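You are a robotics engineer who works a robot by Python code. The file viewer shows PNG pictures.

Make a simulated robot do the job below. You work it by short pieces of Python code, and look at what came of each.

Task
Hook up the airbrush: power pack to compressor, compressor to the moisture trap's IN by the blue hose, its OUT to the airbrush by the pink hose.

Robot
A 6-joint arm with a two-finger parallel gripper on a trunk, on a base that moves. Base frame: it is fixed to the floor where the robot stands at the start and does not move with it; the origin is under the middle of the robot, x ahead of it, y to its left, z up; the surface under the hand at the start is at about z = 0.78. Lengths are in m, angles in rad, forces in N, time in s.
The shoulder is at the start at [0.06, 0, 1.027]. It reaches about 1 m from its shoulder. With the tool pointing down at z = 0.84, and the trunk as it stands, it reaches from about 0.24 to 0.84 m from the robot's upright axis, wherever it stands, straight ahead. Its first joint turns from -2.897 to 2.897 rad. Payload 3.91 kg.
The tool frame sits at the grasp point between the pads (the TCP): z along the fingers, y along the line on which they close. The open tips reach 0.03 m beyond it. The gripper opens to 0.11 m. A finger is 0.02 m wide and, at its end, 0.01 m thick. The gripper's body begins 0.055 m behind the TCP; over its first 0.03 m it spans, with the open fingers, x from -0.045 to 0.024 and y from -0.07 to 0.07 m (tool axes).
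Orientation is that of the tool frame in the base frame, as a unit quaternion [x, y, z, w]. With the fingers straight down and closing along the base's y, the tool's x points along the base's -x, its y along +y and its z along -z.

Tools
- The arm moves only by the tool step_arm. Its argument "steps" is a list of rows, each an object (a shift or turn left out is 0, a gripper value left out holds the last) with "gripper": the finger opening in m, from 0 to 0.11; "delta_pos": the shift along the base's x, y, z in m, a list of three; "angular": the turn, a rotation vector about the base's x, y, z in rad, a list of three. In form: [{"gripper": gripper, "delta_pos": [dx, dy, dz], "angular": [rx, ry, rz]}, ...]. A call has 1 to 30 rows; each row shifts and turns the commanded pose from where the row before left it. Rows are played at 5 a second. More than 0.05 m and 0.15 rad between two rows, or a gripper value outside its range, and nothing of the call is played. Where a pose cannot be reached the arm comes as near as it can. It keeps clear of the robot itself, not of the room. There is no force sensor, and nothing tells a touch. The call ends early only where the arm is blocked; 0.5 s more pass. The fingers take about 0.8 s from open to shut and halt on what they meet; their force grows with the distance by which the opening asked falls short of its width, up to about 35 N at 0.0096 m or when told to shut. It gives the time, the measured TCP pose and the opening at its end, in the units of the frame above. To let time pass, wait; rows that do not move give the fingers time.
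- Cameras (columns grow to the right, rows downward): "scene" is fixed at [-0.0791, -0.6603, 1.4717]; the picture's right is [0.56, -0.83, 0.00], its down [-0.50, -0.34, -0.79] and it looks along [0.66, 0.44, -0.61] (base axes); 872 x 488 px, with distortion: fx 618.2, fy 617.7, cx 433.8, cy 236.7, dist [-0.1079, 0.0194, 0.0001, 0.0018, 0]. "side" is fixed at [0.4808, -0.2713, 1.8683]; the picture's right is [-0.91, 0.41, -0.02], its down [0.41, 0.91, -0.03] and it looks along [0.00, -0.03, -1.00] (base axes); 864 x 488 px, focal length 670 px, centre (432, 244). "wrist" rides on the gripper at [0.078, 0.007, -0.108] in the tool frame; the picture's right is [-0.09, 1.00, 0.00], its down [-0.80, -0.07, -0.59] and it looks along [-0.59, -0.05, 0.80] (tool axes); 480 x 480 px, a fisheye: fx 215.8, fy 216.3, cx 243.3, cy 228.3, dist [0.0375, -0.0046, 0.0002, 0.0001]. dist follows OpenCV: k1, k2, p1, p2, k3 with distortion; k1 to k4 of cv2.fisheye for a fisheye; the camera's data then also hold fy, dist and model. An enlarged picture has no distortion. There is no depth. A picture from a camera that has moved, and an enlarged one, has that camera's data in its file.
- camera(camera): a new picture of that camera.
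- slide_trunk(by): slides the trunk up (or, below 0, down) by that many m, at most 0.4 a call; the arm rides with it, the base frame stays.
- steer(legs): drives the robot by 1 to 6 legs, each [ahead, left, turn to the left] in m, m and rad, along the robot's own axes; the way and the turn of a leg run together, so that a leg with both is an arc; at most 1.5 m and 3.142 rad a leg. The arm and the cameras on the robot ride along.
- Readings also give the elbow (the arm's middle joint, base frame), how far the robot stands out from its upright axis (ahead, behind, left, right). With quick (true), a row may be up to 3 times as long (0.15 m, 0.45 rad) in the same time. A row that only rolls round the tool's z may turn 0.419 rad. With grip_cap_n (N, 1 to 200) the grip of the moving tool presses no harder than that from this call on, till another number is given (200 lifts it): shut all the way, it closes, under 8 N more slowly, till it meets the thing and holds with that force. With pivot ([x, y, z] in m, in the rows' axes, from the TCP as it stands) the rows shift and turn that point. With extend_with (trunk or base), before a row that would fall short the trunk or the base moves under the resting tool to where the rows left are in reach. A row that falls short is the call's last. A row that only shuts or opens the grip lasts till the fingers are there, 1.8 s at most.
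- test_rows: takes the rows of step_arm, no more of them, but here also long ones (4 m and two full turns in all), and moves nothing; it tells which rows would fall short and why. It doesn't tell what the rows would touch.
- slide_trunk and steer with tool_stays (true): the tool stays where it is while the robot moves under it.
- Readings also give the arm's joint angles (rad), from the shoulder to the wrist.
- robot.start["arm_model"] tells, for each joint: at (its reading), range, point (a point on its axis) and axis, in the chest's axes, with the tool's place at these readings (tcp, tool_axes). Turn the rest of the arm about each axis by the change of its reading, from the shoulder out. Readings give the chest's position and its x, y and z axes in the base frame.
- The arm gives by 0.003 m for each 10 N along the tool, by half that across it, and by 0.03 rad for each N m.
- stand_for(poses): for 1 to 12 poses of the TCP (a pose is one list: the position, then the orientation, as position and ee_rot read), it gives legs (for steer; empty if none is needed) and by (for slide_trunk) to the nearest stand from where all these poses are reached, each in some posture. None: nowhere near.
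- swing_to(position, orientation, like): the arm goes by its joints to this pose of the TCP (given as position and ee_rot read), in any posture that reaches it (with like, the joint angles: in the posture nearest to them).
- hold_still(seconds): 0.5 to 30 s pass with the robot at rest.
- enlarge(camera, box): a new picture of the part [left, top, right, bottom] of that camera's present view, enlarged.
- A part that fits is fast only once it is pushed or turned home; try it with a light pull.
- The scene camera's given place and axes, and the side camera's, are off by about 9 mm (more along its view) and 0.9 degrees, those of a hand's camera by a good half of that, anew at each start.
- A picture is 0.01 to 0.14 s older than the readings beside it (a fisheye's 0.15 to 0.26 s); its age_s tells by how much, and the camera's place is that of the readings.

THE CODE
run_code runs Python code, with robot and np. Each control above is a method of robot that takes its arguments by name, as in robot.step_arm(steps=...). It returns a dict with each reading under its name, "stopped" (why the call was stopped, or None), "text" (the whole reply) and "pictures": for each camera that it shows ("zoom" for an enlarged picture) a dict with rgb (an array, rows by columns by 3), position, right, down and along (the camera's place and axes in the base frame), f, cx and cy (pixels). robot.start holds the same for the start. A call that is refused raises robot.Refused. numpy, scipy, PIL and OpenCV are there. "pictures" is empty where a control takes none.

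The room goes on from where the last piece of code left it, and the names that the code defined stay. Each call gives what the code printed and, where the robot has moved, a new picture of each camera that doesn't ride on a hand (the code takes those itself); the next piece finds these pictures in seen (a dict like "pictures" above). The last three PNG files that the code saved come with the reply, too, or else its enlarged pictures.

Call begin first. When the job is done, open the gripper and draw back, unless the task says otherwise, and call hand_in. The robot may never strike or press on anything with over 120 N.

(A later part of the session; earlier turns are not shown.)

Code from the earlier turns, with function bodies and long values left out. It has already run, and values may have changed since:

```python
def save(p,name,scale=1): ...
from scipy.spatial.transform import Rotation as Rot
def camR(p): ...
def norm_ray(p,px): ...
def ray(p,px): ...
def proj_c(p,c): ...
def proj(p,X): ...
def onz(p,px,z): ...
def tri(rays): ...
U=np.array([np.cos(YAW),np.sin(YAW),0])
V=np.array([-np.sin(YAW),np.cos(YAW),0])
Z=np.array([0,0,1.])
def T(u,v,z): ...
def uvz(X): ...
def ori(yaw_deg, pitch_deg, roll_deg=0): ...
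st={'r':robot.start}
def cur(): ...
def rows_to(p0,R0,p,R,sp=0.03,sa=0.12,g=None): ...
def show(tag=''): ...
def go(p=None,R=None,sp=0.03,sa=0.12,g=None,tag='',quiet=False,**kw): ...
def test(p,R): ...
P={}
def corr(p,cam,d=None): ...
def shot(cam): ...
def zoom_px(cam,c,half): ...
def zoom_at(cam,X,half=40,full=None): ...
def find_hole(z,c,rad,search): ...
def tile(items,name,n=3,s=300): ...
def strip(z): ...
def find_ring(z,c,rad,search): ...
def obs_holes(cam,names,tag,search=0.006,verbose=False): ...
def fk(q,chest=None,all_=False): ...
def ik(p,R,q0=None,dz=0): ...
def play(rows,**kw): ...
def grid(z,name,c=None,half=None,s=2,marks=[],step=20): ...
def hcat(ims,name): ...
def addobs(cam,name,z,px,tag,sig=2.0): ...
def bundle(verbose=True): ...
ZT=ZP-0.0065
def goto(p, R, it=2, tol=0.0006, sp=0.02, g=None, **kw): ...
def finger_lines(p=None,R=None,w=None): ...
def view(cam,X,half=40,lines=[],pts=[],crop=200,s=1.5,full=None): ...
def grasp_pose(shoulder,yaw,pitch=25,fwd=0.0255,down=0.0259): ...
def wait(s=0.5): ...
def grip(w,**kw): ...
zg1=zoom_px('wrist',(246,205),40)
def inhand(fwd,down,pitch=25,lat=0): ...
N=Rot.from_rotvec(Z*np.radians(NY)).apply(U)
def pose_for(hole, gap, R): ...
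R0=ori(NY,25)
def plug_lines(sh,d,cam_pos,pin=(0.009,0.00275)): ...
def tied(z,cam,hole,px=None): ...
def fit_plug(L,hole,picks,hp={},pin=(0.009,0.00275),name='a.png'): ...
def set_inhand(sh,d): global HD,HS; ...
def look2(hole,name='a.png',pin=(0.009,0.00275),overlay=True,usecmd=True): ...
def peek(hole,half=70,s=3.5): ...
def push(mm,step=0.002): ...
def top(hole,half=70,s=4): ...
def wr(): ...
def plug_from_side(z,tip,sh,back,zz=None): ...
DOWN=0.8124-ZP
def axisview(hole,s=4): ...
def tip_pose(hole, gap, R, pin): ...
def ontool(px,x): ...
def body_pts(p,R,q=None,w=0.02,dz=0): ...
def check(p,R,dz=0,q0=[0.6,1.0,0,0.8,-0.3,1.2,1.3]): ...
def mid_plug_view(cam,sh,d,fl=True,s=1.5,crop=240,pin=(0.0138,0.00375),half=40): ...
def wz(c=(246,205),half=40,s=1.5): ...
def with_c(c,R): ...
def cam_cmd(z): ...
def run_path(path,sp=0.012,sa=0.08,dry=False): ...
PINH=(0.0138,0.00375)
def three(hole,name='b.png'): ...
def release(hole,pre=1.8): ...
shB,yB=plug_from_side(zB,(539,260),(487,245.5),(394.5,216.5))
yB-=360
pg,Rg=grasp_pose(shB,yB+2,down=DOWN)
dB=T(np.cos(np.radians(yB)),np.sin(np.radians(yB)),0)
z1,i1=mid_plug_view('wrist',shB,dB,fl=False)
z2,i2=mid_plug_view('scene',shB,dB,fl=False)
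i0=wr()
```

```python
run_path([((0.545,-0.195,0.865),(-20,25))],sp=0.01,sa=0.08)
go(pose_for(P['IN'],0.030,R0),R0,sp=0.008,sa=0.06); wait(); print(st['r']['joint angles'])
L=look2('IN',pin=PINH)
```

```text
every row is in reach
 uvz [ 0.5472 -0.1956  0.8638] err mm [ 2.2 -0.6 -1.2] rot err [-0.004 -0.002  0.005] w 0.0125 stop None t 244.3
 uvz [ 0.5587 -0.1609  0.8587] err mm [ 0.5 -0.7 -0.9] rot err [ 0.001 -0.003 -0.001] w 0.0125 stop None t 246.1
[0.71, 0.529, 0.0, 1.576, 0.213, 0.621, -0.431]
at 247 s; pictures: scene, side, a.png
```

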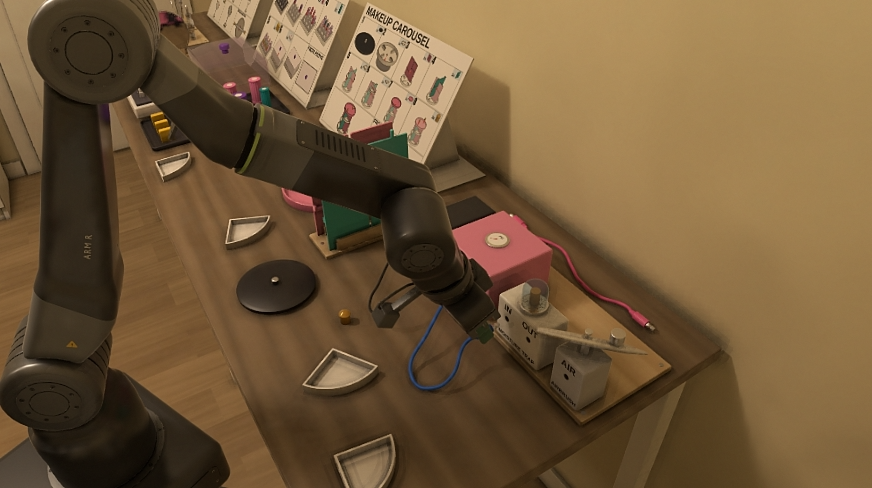

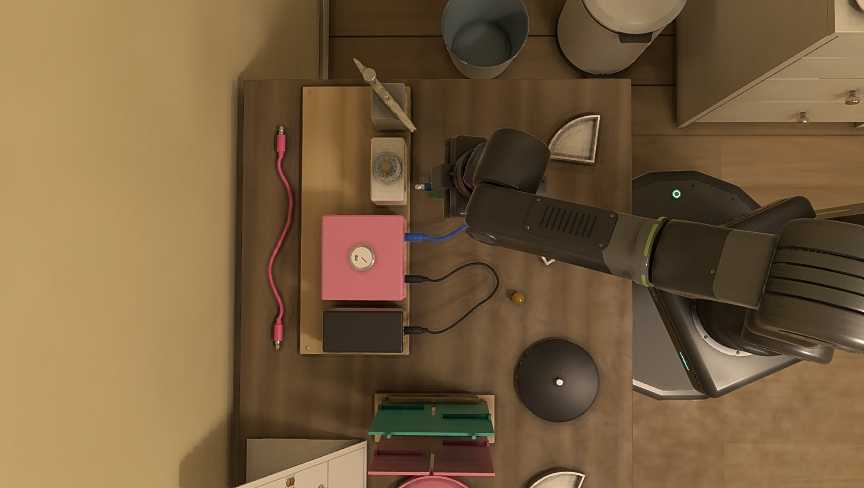

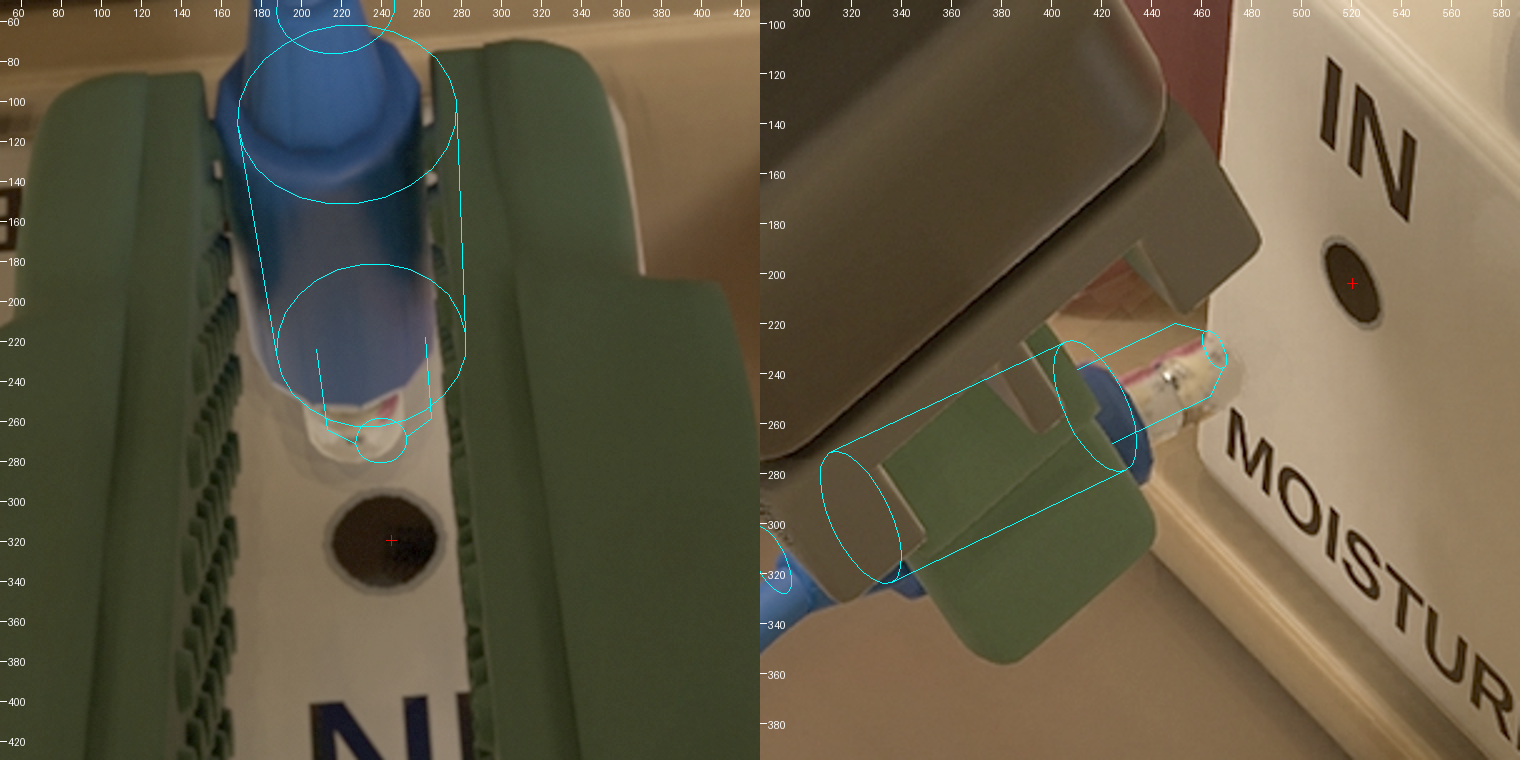

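```python
sh,d=fit_plug(L,'IN',[('scene',0.0138,(471.5,237.5)),('scene',0,(424.5,260)),('wrist',0.0103,(226.5,259)),('wrist',-0.0266,(209,98)),('scene',-0.0266,(333,304))],hp={'wrist':(241.5,320)},pin=PINH,name='a.png')
def straighten(sh,d):
    set_inhand(sh,d); rv=np.cross(d,N); return Rot.from_rotvec(rv).as_matrix()@st['cR']
Rn=straighten(sh,d)
go(tip_pose('IN',0.0178,Rn,0.0138),Rn,sp=0.005); wait()
three('IN')
```

```text
wrist hole px [241.5 320. ] shift mm [-0.01  0.61 -0.03]
res [-0.01  0.48  0.2  -0.04  0.24  0.07 -0.19 -0.52  0.09  0.17  0.13  0.12
 -0.17 -0.33 -0.3 ]
tip rel hole (n,lat,z) mm [-14.89  -1.34  -1.39] dir deg (yaw,pitch) [-0.23  0.88]
 uvz [ 0.5703 -0.1594  0.861 ] err mm [ 0.8 -0.5 -0.6] rot err [-0.006 -0.008  0.005] w 0.0125 stop None t 247.6
at 248 s; pictures: scene, side, a.png, b.png
```

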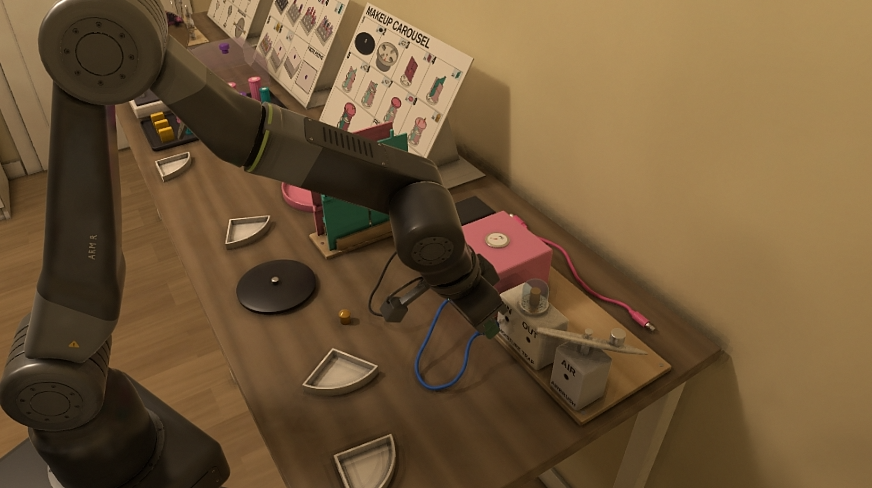

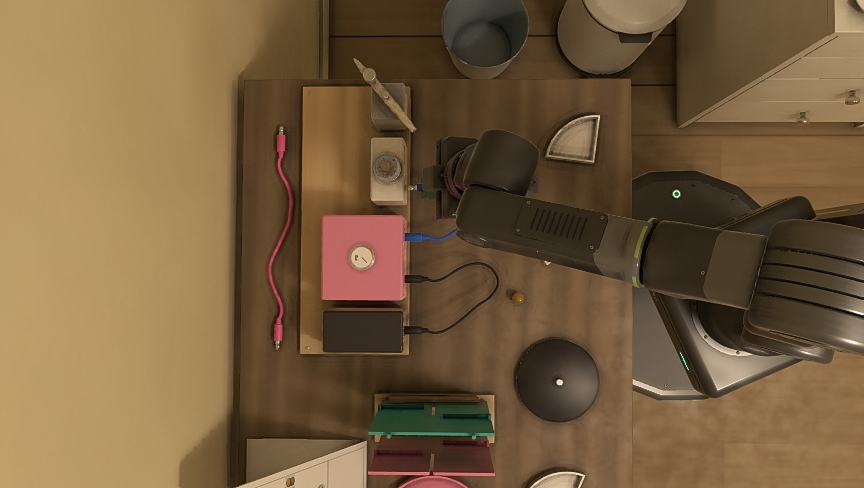

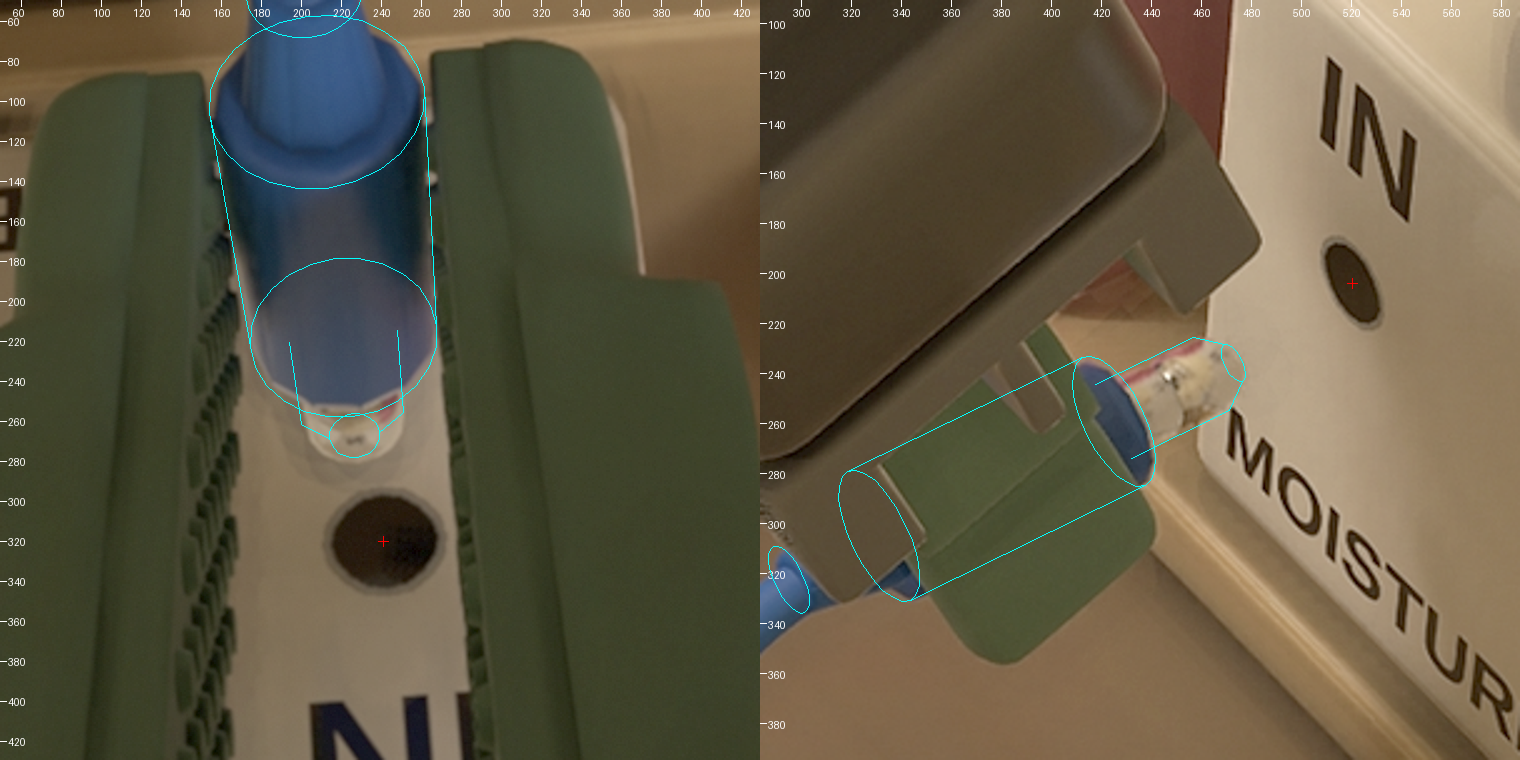

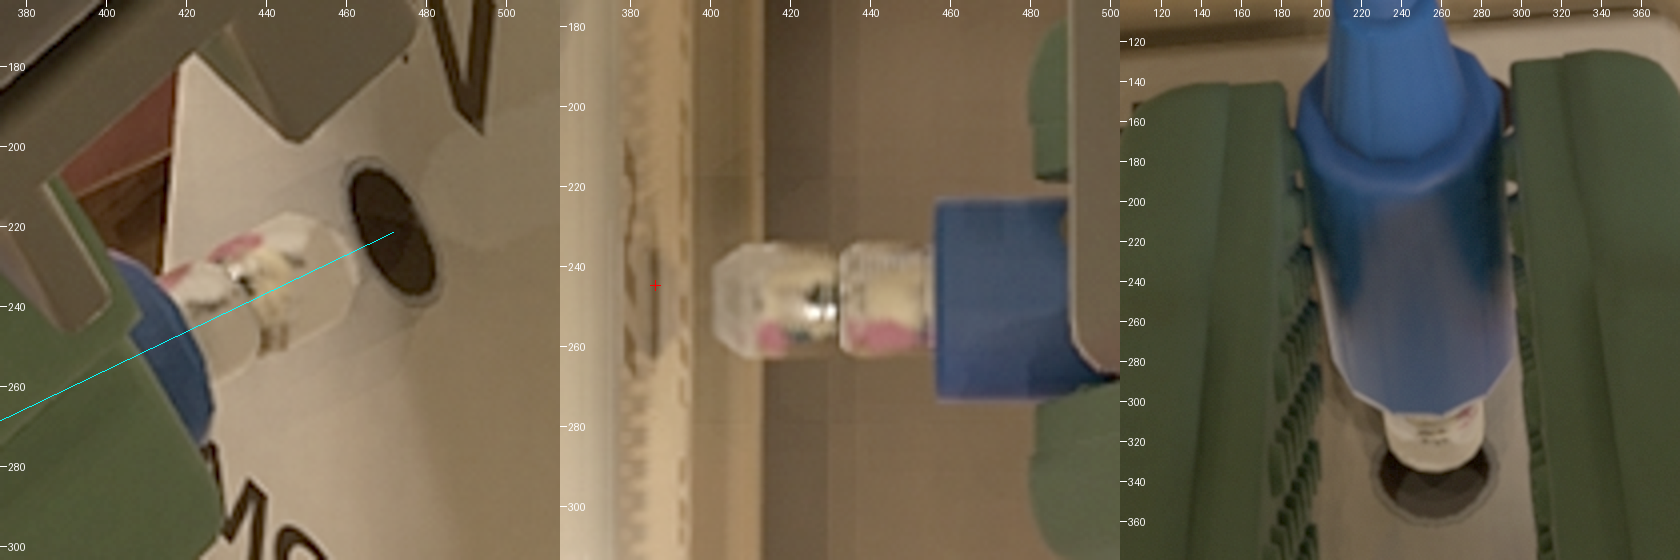

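```python
go(st['cp']-0.0004*V,quiet=True)
ims=[]
for mm in (12,5,3,2):
    push(mm); ims.append(top('IN',60,3.3))
hcat(ims,'a.png')
```

```text
push uvz [ 0.5806 -0.1594  0.8618] err mm [-0.9 -0.1  0.2] rot err [-0.001 -0.003  0.008] w 0.0125 stop None t 250.9
push uvz [ 0.5838 -0.1596  0.8609] err mm [-2.7 -0.4 -0.7] rot err [0.002 0.    0.006] w 0.0125 stop None t 252.3
push uvz [ 0.589  -0.1597  0.8609] err mm [-0.5 -0.5 -0.7] rot err [0.002 0.    0.006] w 0.0125 stop None t 253.5
push uvz [ 0.5873 -0.1585  0.8616] err mm [-4.2  0.7  0. ] rot err [0.001 0.005 0.004] w 0.0125 stop None t 254.6
at 255 s; pictures: scene, side, a.png
```

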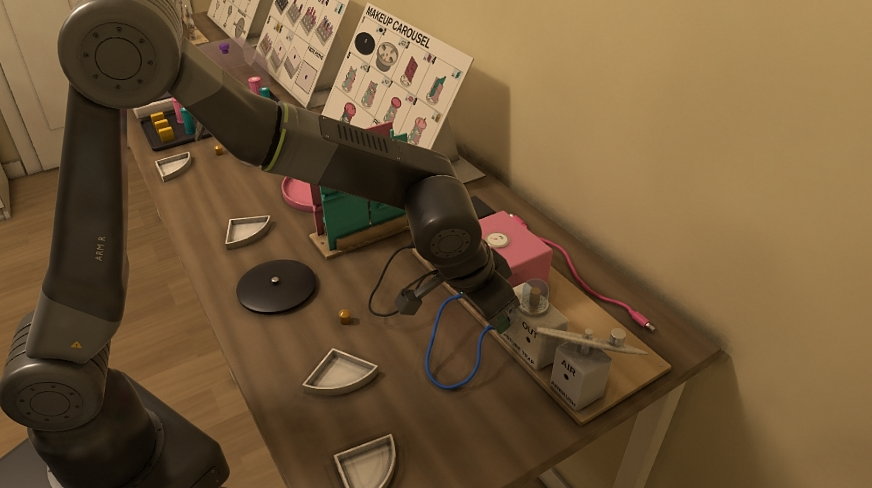

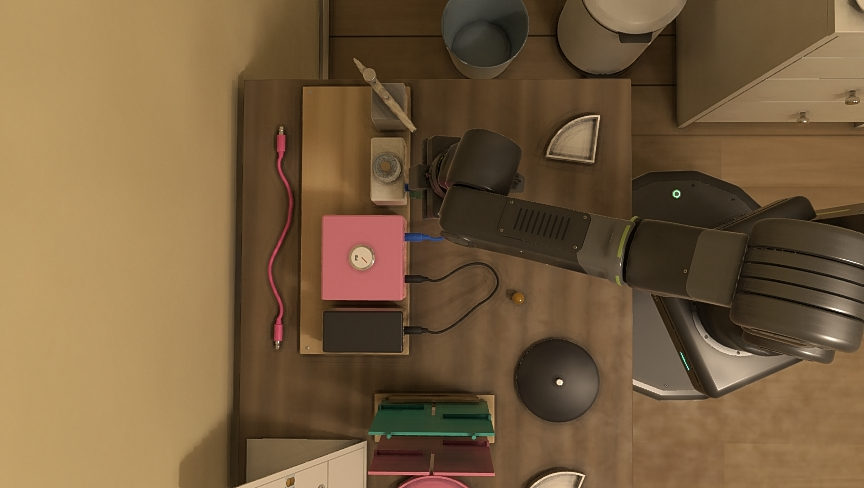

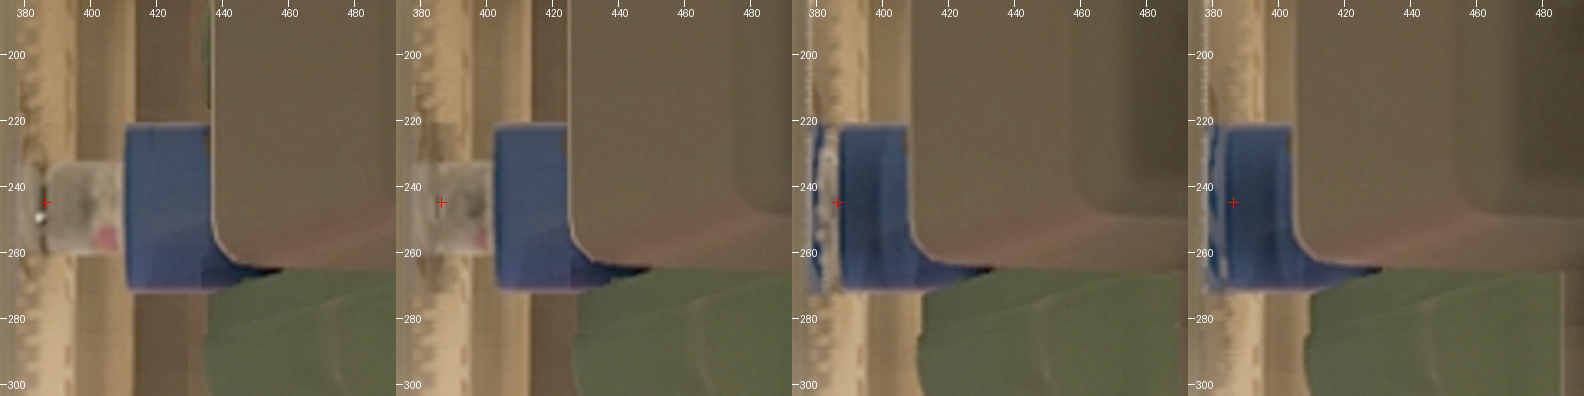

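```python
ims=[]
for mm in (1.2,-5.4,-1.2):
    push(mm); ims.append(top('IN',60,3.3))
hcat(ims,'a.png')
```

```text
push uvz [ 0.5874 -0.1583  0.8617] err mm [-5.3  0.9  0.1] rot err [0.002 0.006 0.002] w 0.0125 stop None t 255.5
push uvz [ 0.5872 -0.1583  0.8615] err mm [-0.1  0.9 -0.1] rot err [-0.001  0.001  0.004] w 0.0125 stop None t 256.8
push uvz [ 0.5871 -0.1583  0.8613] err mm [ 1.   0.9 -0.3] rot err [-0.008 -0.004  0.   ] w 0.0125 stop None t 257.6
at 258 s; pictures: scene, side, a.png
```

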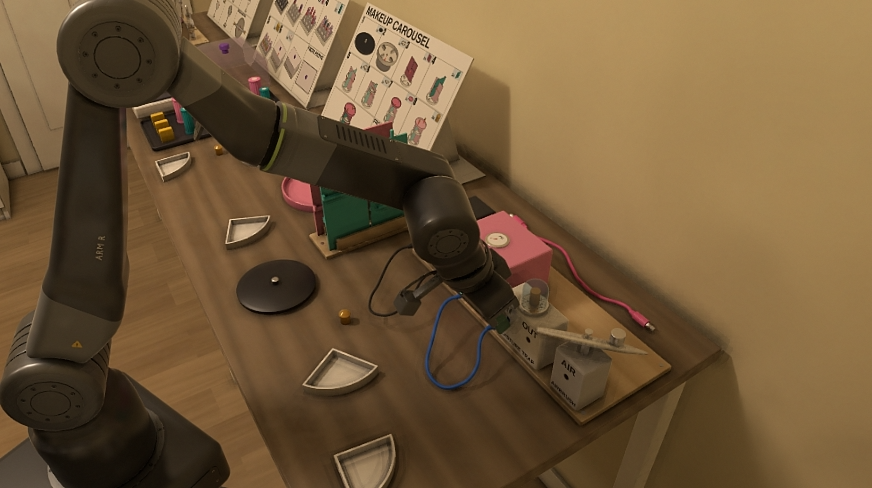

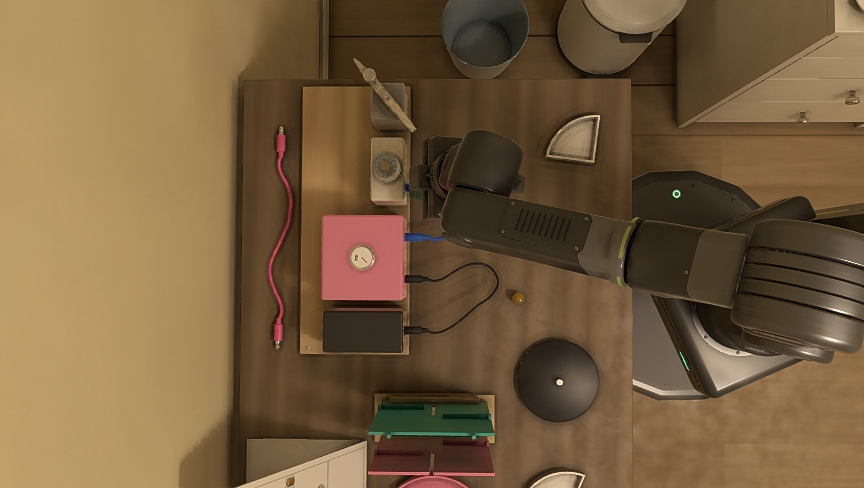

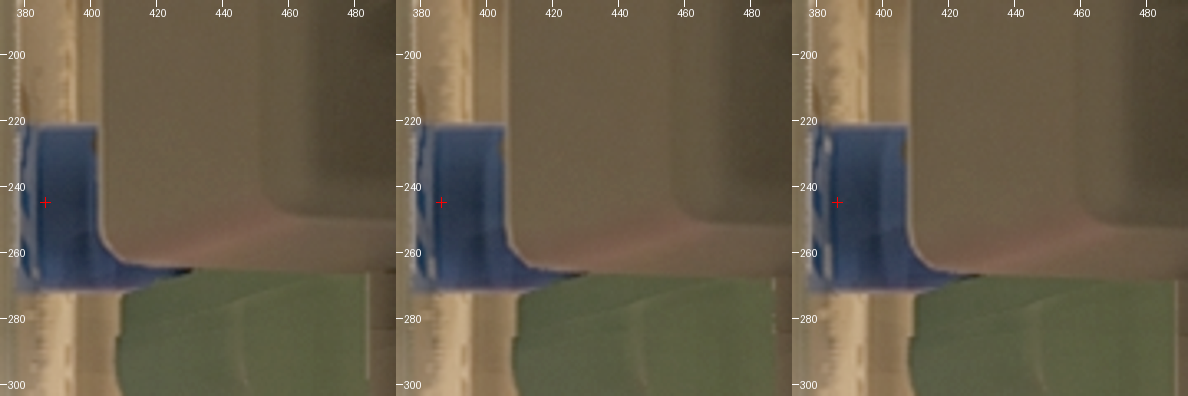

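```python
ims=release('IN'); hcat(ims,'a.png')
go(T(0.50,-0.05,1.0),ori(0,10))
go(T(0.50,0.02,1.03),ori(0,10)); wait()
zP=zoom_px('side',(281,143),40)
zt1=zoom_px('side',(405,120),40); zt2=zoom_px('scene',(550,335),40)
hcat([grid(zP,None,(432,244),130,2),grid(zt1,None,(470,270),130,2),grid(zt2,None,(400,244),130,2)],'b.png')
```

```text
push uvz [ 0.5871 -0.1584  0.8614] err mm [-0.8  0.8 -0.2] rot err [-0.002 -0.001  0.006] w 0.0125 stop None t 258.5
width 0.0294
 uvz [ 0.5476 -0.1593  0.9392] err mm [2.  0.1 0.2] rot err [-0.004 -0.     0.005] w 0.0294 stop None t 262.3
 uvz [ 0.5019 -0.0503  0.9998] err mm [ 1.9 -0.3 -0.2] rot err [-0.007 -0.006  0.002] w 0.0294 stop None t 264.3
 uvz [0.5011 0.0185 1.0302] err mm [ 1.1 -1.5  0.2] rot err [-0.009 -0.008  0.002] w 0.0294 stop None t 265.4
at 266 s; pictures: scene, side, a.png, b.png
```

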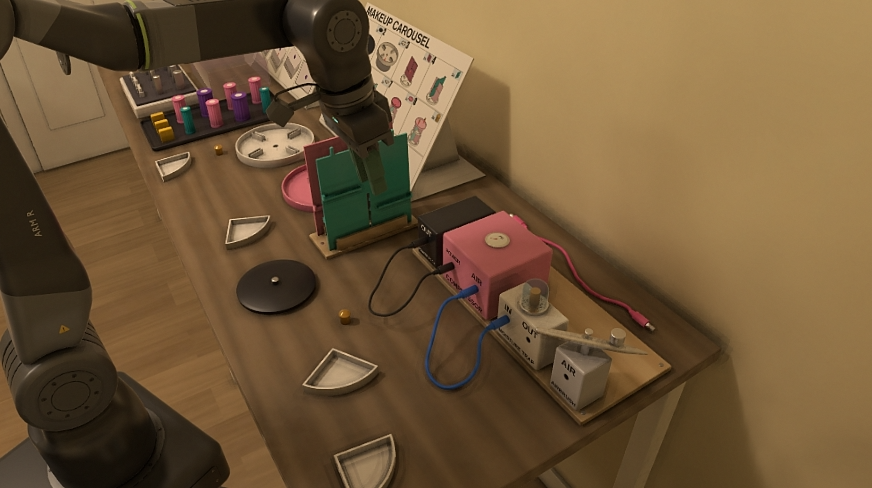

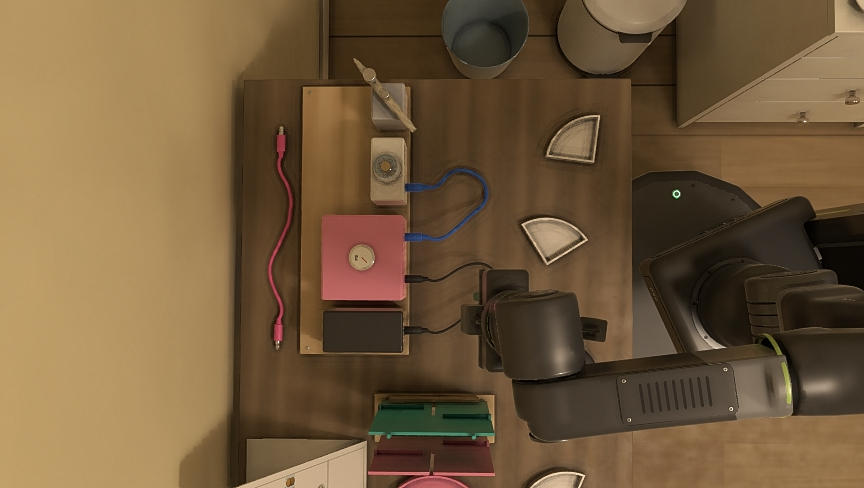

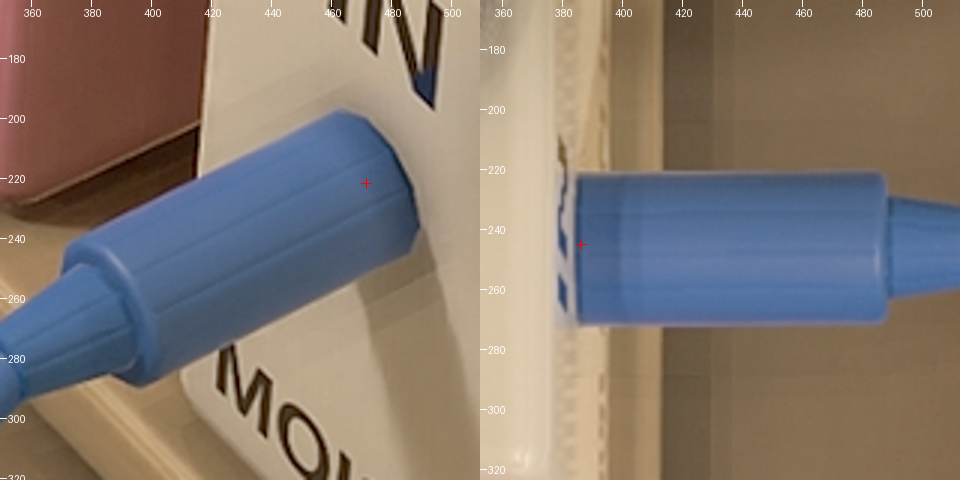

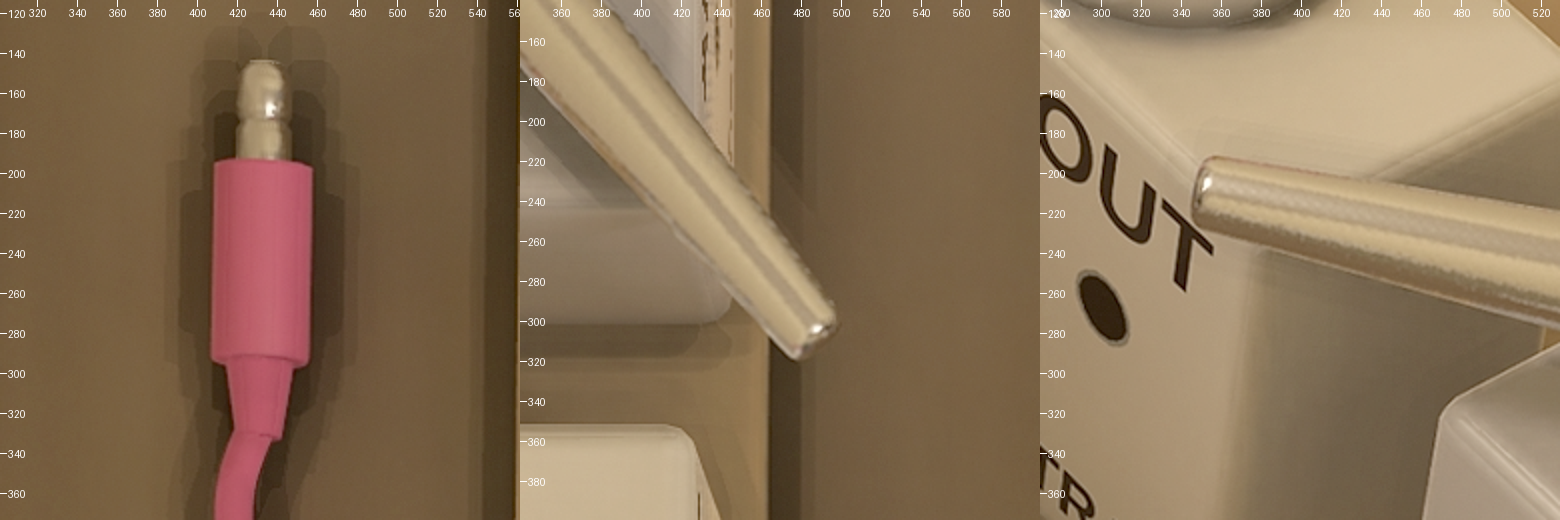

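```python
X,e=tri([ray(corr(zt1,'side'),(487,309)),ray(corr(zt2,'scene'),(351,208))]); print('brush tail',uvz(X),e)
shP,yP=plug_from_side(zP,(433.5,143),(433,194.5),(431.5,294))
shP=shP-0.0012*U
st['r']=robot.slide_trunk(by=0.10,tool_stays=True); show()
pg,Rg=grasp_pose(shP,yP+1.5,down=DOWN); check(pg,Rg); check(pg+0.05*Z,Rg)
u_,v_,z_=uvz(pg)
run_path([((0.62,-0.12,1.02),(-40,20)),((0.75,-0.21,0.98),(-89,25)),((0.80,v_,0.88),(yP+1.5,25))],sp=0.03,sa=0.12)
test(pg,Rg); test(pg+0.016*Z+0.004*U,Rg)
go(pg+0.016*Z,Rg,sp=0.012); wait(); print(st['r']['joint angles'])
dP=T(np.cos(np.radians(yP)),np.sin(np.radians(yP)),0)
z1,i1=mid_plug_view('wrist',shP,dP,fl=False); z2,i2=mid_plug_view('scene',shP,dP,fl=False)
hcat([i1,i2],'a.png')
```

```text
brush tail [ 0.6015 -0.2354  0.8902] [np.float64(1.4776794116790945e-05), np.float64(1.4776794116724892e-05)]
shoulder [ 0.8218 -0.2478  0.7891] yaw -89.9 len 0.0266
 uvz [0.5008 0.0186 1.0297] err mm [ 0.8 -1.4 -0.3] rot err [-0.004 -0.003  0.002] w 0.0294 stop None t 268.1
dz 0 q [ 0.56  1.49  0.    0.24 -0.44  1.36  1.49] e 0.0 {'rail': 'u 0.762..0.876 zmin 0.855', 'block': 'u 0.800..0.840 zmin 0.881', 'cam': 'u 0.802..0.844 zmin 0.854', 'wrist': 'u 0.763..0.875 zmin 0.903'}
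dz 0 q [ 0.56  1.43  0.    0.21 -0.44  1.44  1.46] e 0.0 {'rail': 'u 0.762..0.876 zmin 0.905', 'block': 'u 0.800..0.840 zmin 0.931', 'cam': 'u 0.802..0.844 zmin 0.904', 'wrist': 'u 0.762..0.879 zmin 0.953'}
every row is in reach
 uvz [ 0.802  -0.2225  0.8804] err mm [ 2.  -0.2  0.4] rot err [-0.005  0.006  0.003] w 0.0294 stop None t 272.3
every row is in reach
every row is in reach
 uvz [ 0.8227 -0.221   0.828 ] err mm [ 2.8  1.3 -0.4] rot err [-0.005  0.003  0.004] w 0.0294 stop None t 274.3
[0.559, 1.464, 0.0, 0.23, -0.445, 1.389, 1.478]
at 275 s; pictures: scene, side, a.png
```

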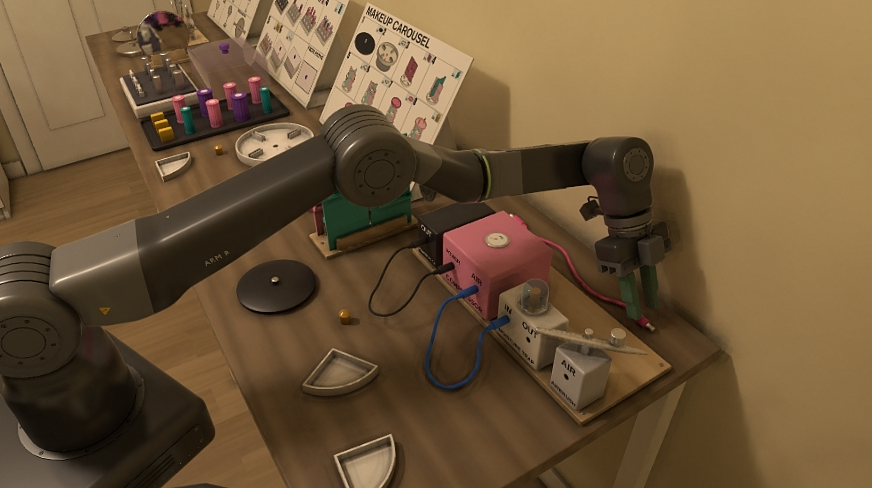

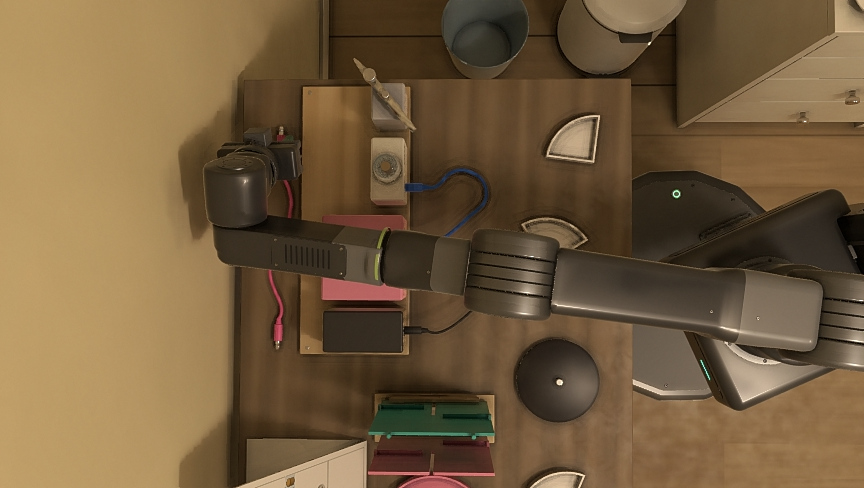

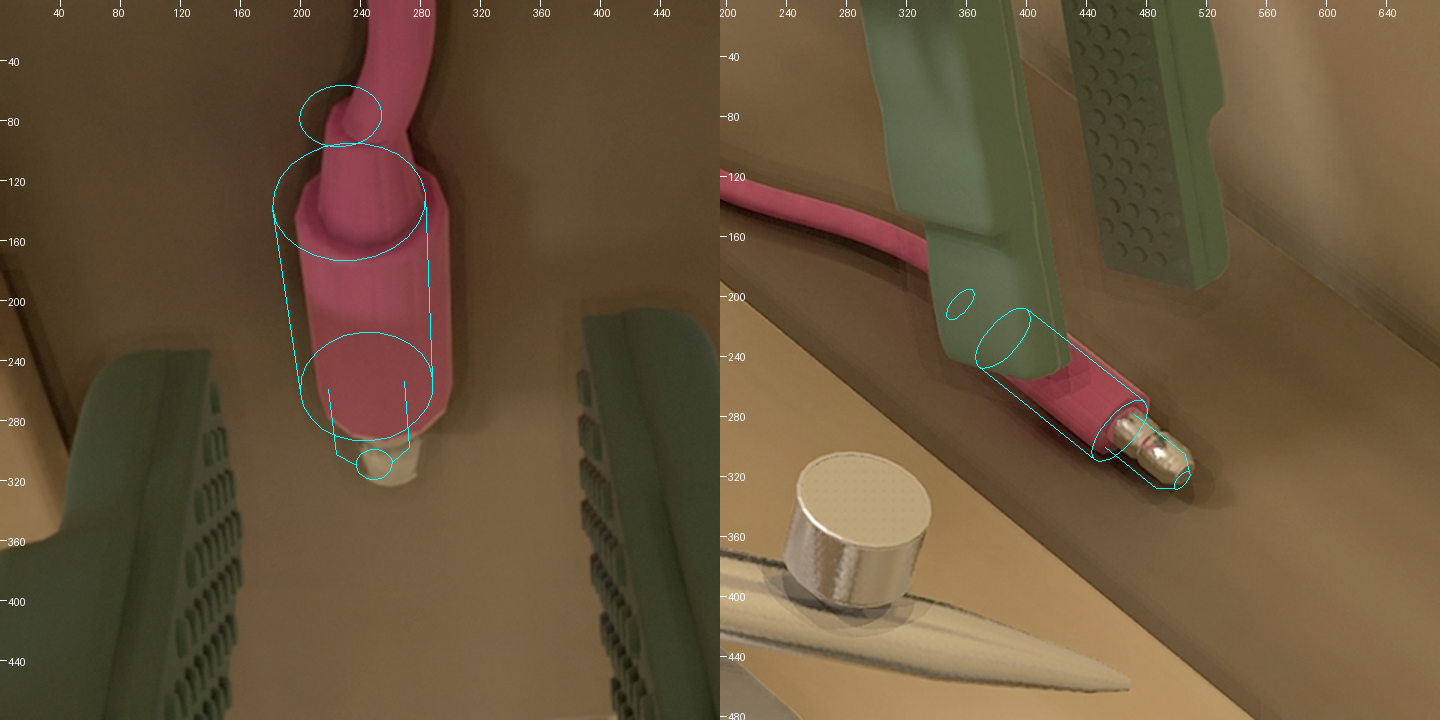

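```python
pg=pg-0.0018*U
go(pg,Rg,sp=0.006); wait()
hcat([wr(),grid(zg1,None,(240,240),140,2)],'a.png')
```

```text
uvz [ 0.8207 -0.2229  0.8137] err mm [ 2.6 -0.6  1.3] rot err [-0.005  0.003  0.004] w 0.0294 stop None t 275.8
at 276 s; pictures: scene, side, a.png
```

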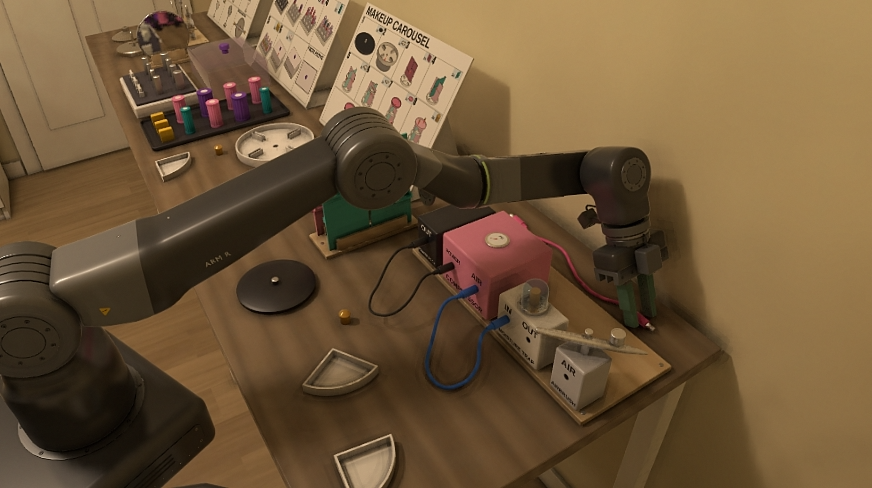

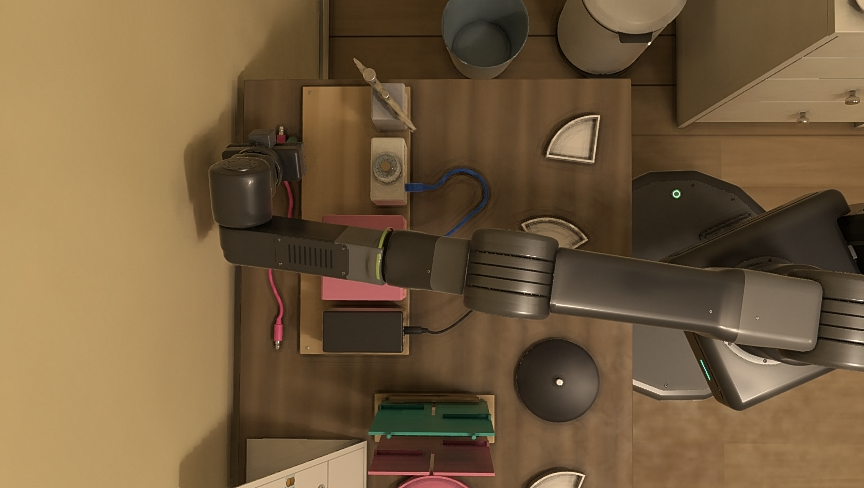

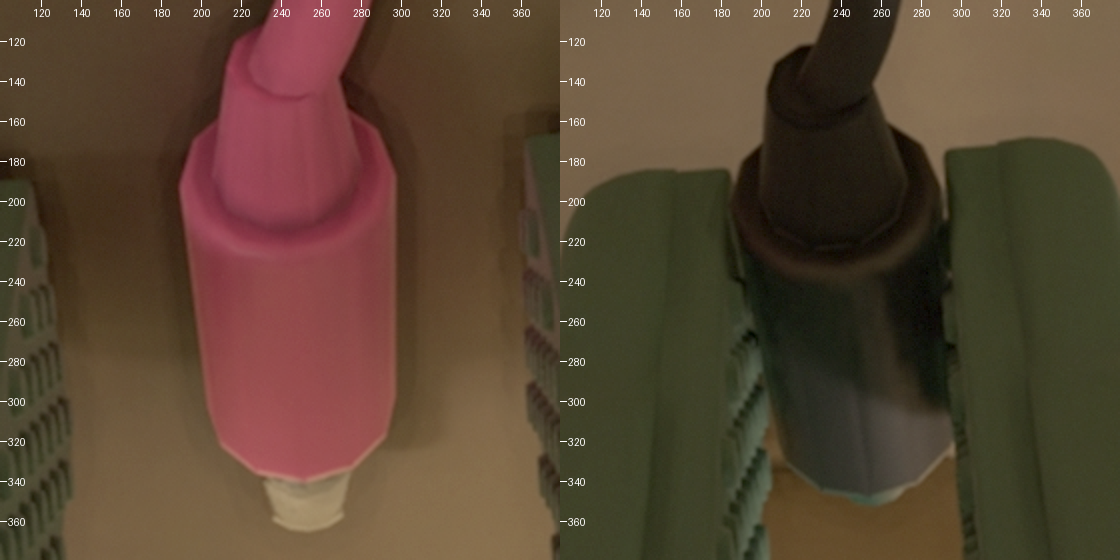

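```python
go(st['cp']-0.0007*Z-0.0005*dP,quiet=True)
grip(0.018); grip(0.0)
go(st['cp']+0.04*Z-0.015*U,sp=0.01); wait()
hcat([wr(),grid(zg1,None,(240,240),140,2)],'a.png')
if 0.0105<st['r']['width']<0.0135:
    run_path([((0.795,-0.17,0.95),(-85,30)),((0.80,-0.11,1.06),(-65,40)),((0.81,-0.07,1.16),(-55,50))]); wait(1)
```

```text
width 0.0178
width 0.0118
 uvz [ 0.8051 -0.2218  0.8515] err mm [ 2.   0.  -0.2] rot err [-0.002  0.006  0.005] w 0.0118 stop None t 280.8
every row is in reach
 uvz [ 0.8131 -0.0693  1.1602] err mm [3.1 0.7 0.2] rot err [-0.006  0.004 -0.001] w 0.0117 stop None t 288.7
at 290 s; pictures: scene, side, a.png
```

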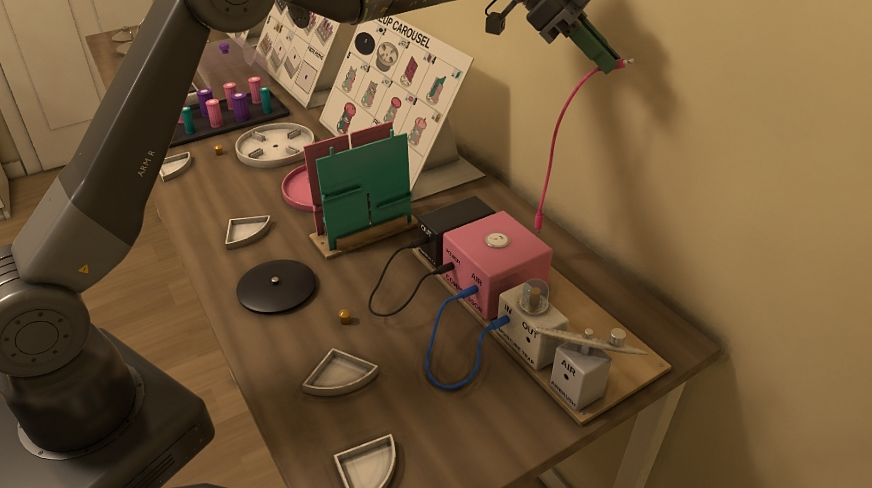

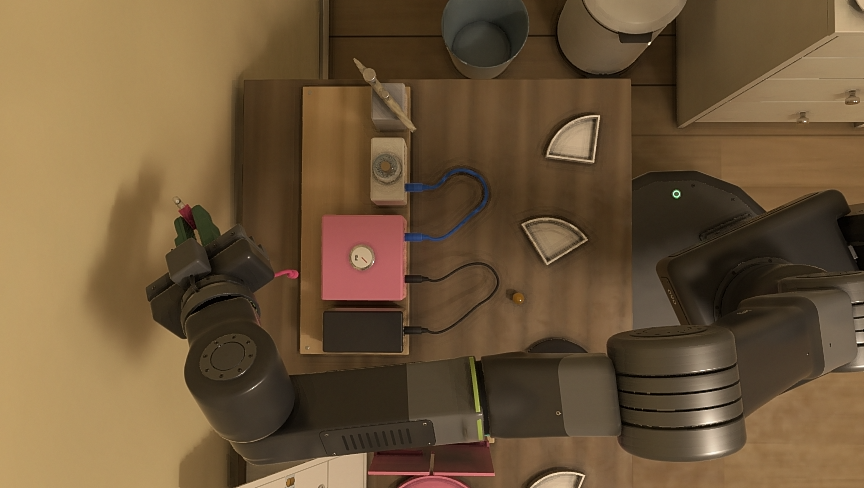

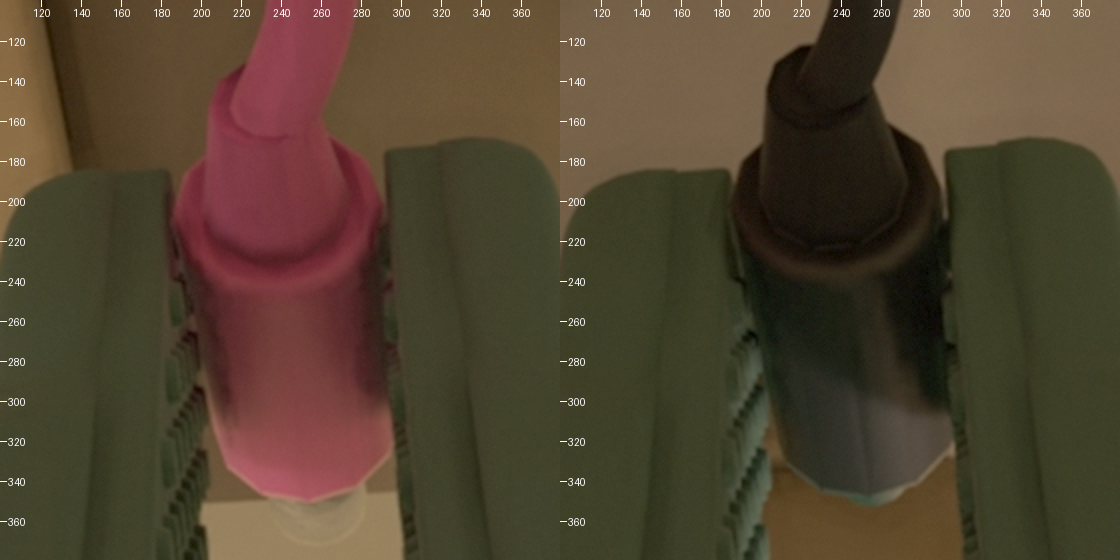

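```python
run_path([((0.80,-0.07,1.28),(-45,55)),((0.60,-0.09,1.28),(0,50)),((0.495,-0.165,1.25),(10,50)),((0.495,-0.165,1.20),(10,50))],sp=0.012,sa=0.06)
st['r']=robot.slide_trunk(by=-0.10,tool_stays=True); show(); print(st['r']['chest position'])
go(T(0.495,-0.165,1.135),sp=0.01); wait(1.5); print(st['r']['joint angles'])
zs_=zoom_px('scene',(410,385),70); grid(zs_,'a.png',None,None,1.2,step=40,marks=[(proj(corr(zs_,'scene'),T(0.44,-0.175,z)),'cyan') for z in (ZT,ZT+0.02,ZT+0.04)])
```

```text
every row is in reach
 uvz [ 0.497  -0.1644  1.1995] err mm [ 2.   0.6 -0.5] rot err [-0.007 -0.001  0.004] w 0.0117 stop None t 300.5
 uvz [ 0.4966 -0.1647  1.2   ] err mm [1.6 0.3 0. ] rot err [-0.009 -0.     0.003] w 0.0117 stop None t 303.0
[0.0, -0.0002, 0.8872]
 uvz [ 0.4971 -0.1649  1.135 ] err mm [2.1 0.1 0. ] rot err [-0.009 -0.     0.003] w 0.0117 stop None t 305.0
[0.927, 0.089, 0.0, 1.391, 0.6, 1.0, -0.833]
at 306 s; pictures: scene, side, a.png
```

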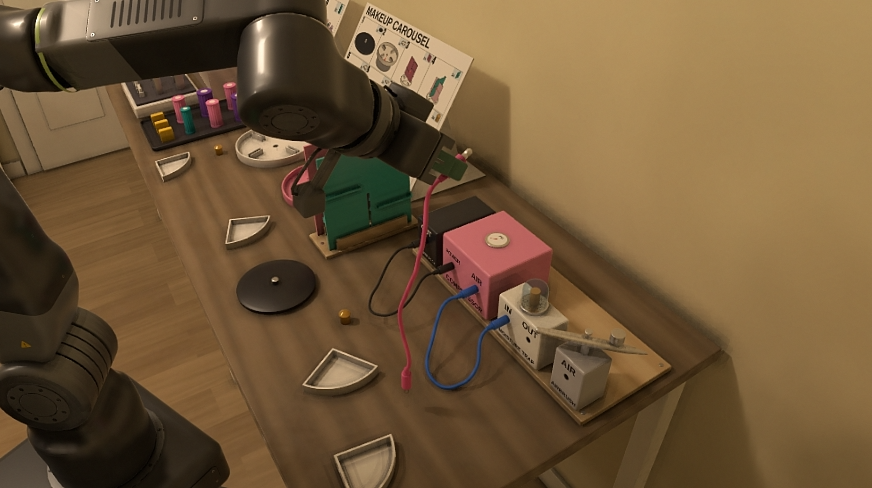

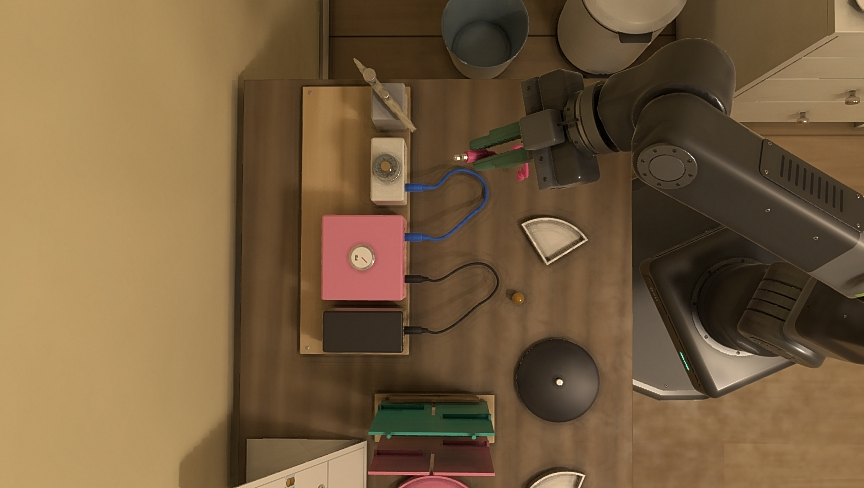

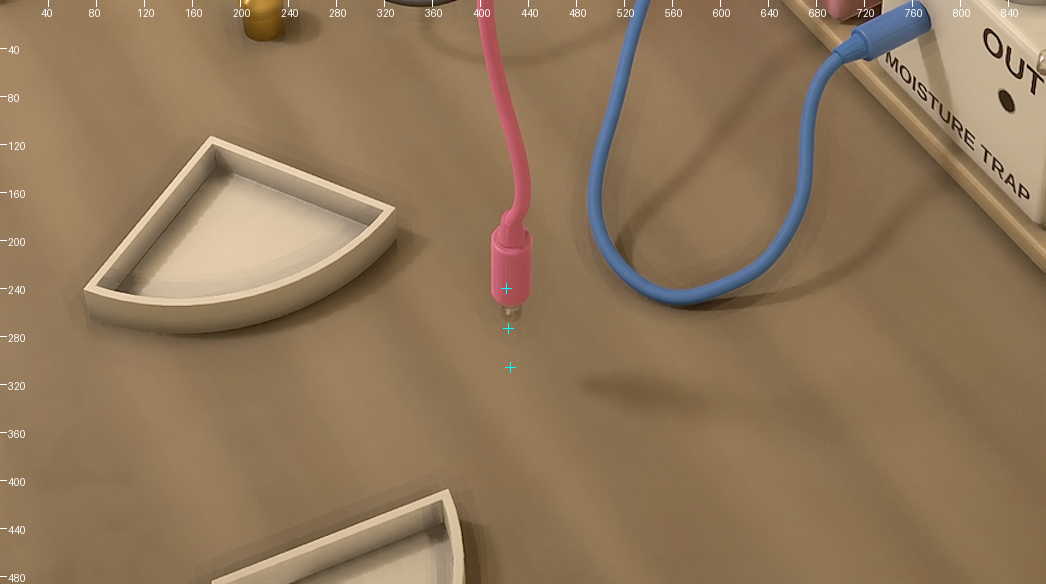

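```python
run_path([((0.495,-0.14,1.125),(10,50))],sp=0.005); wait(1)
run_path([((0.495,-0.14,1.107),(10,50)),((0.497,-0.19,1.092),(5,48)),((0.50,-0.245,1.05),(-5,44))],sp=0.007,sa=0.05); wait(1)
```

```text
every row is in reach
 uvz [ 0.4964 -0.1409  1.1255] err mm [ 1.4 -0.9  0.5] rot err [-0.009 -0.     0.003] w 0.0117 stop None t 307.9
every row is in reach
 uvz [ 0.5015 -0.2441  1.0499] err mm [ 1.5  0.9 -0.1] rot err [-0.007 -0.004  0.006] w 0.0117 stop None t 314.3
at 315 s; pictures: scene, side
```

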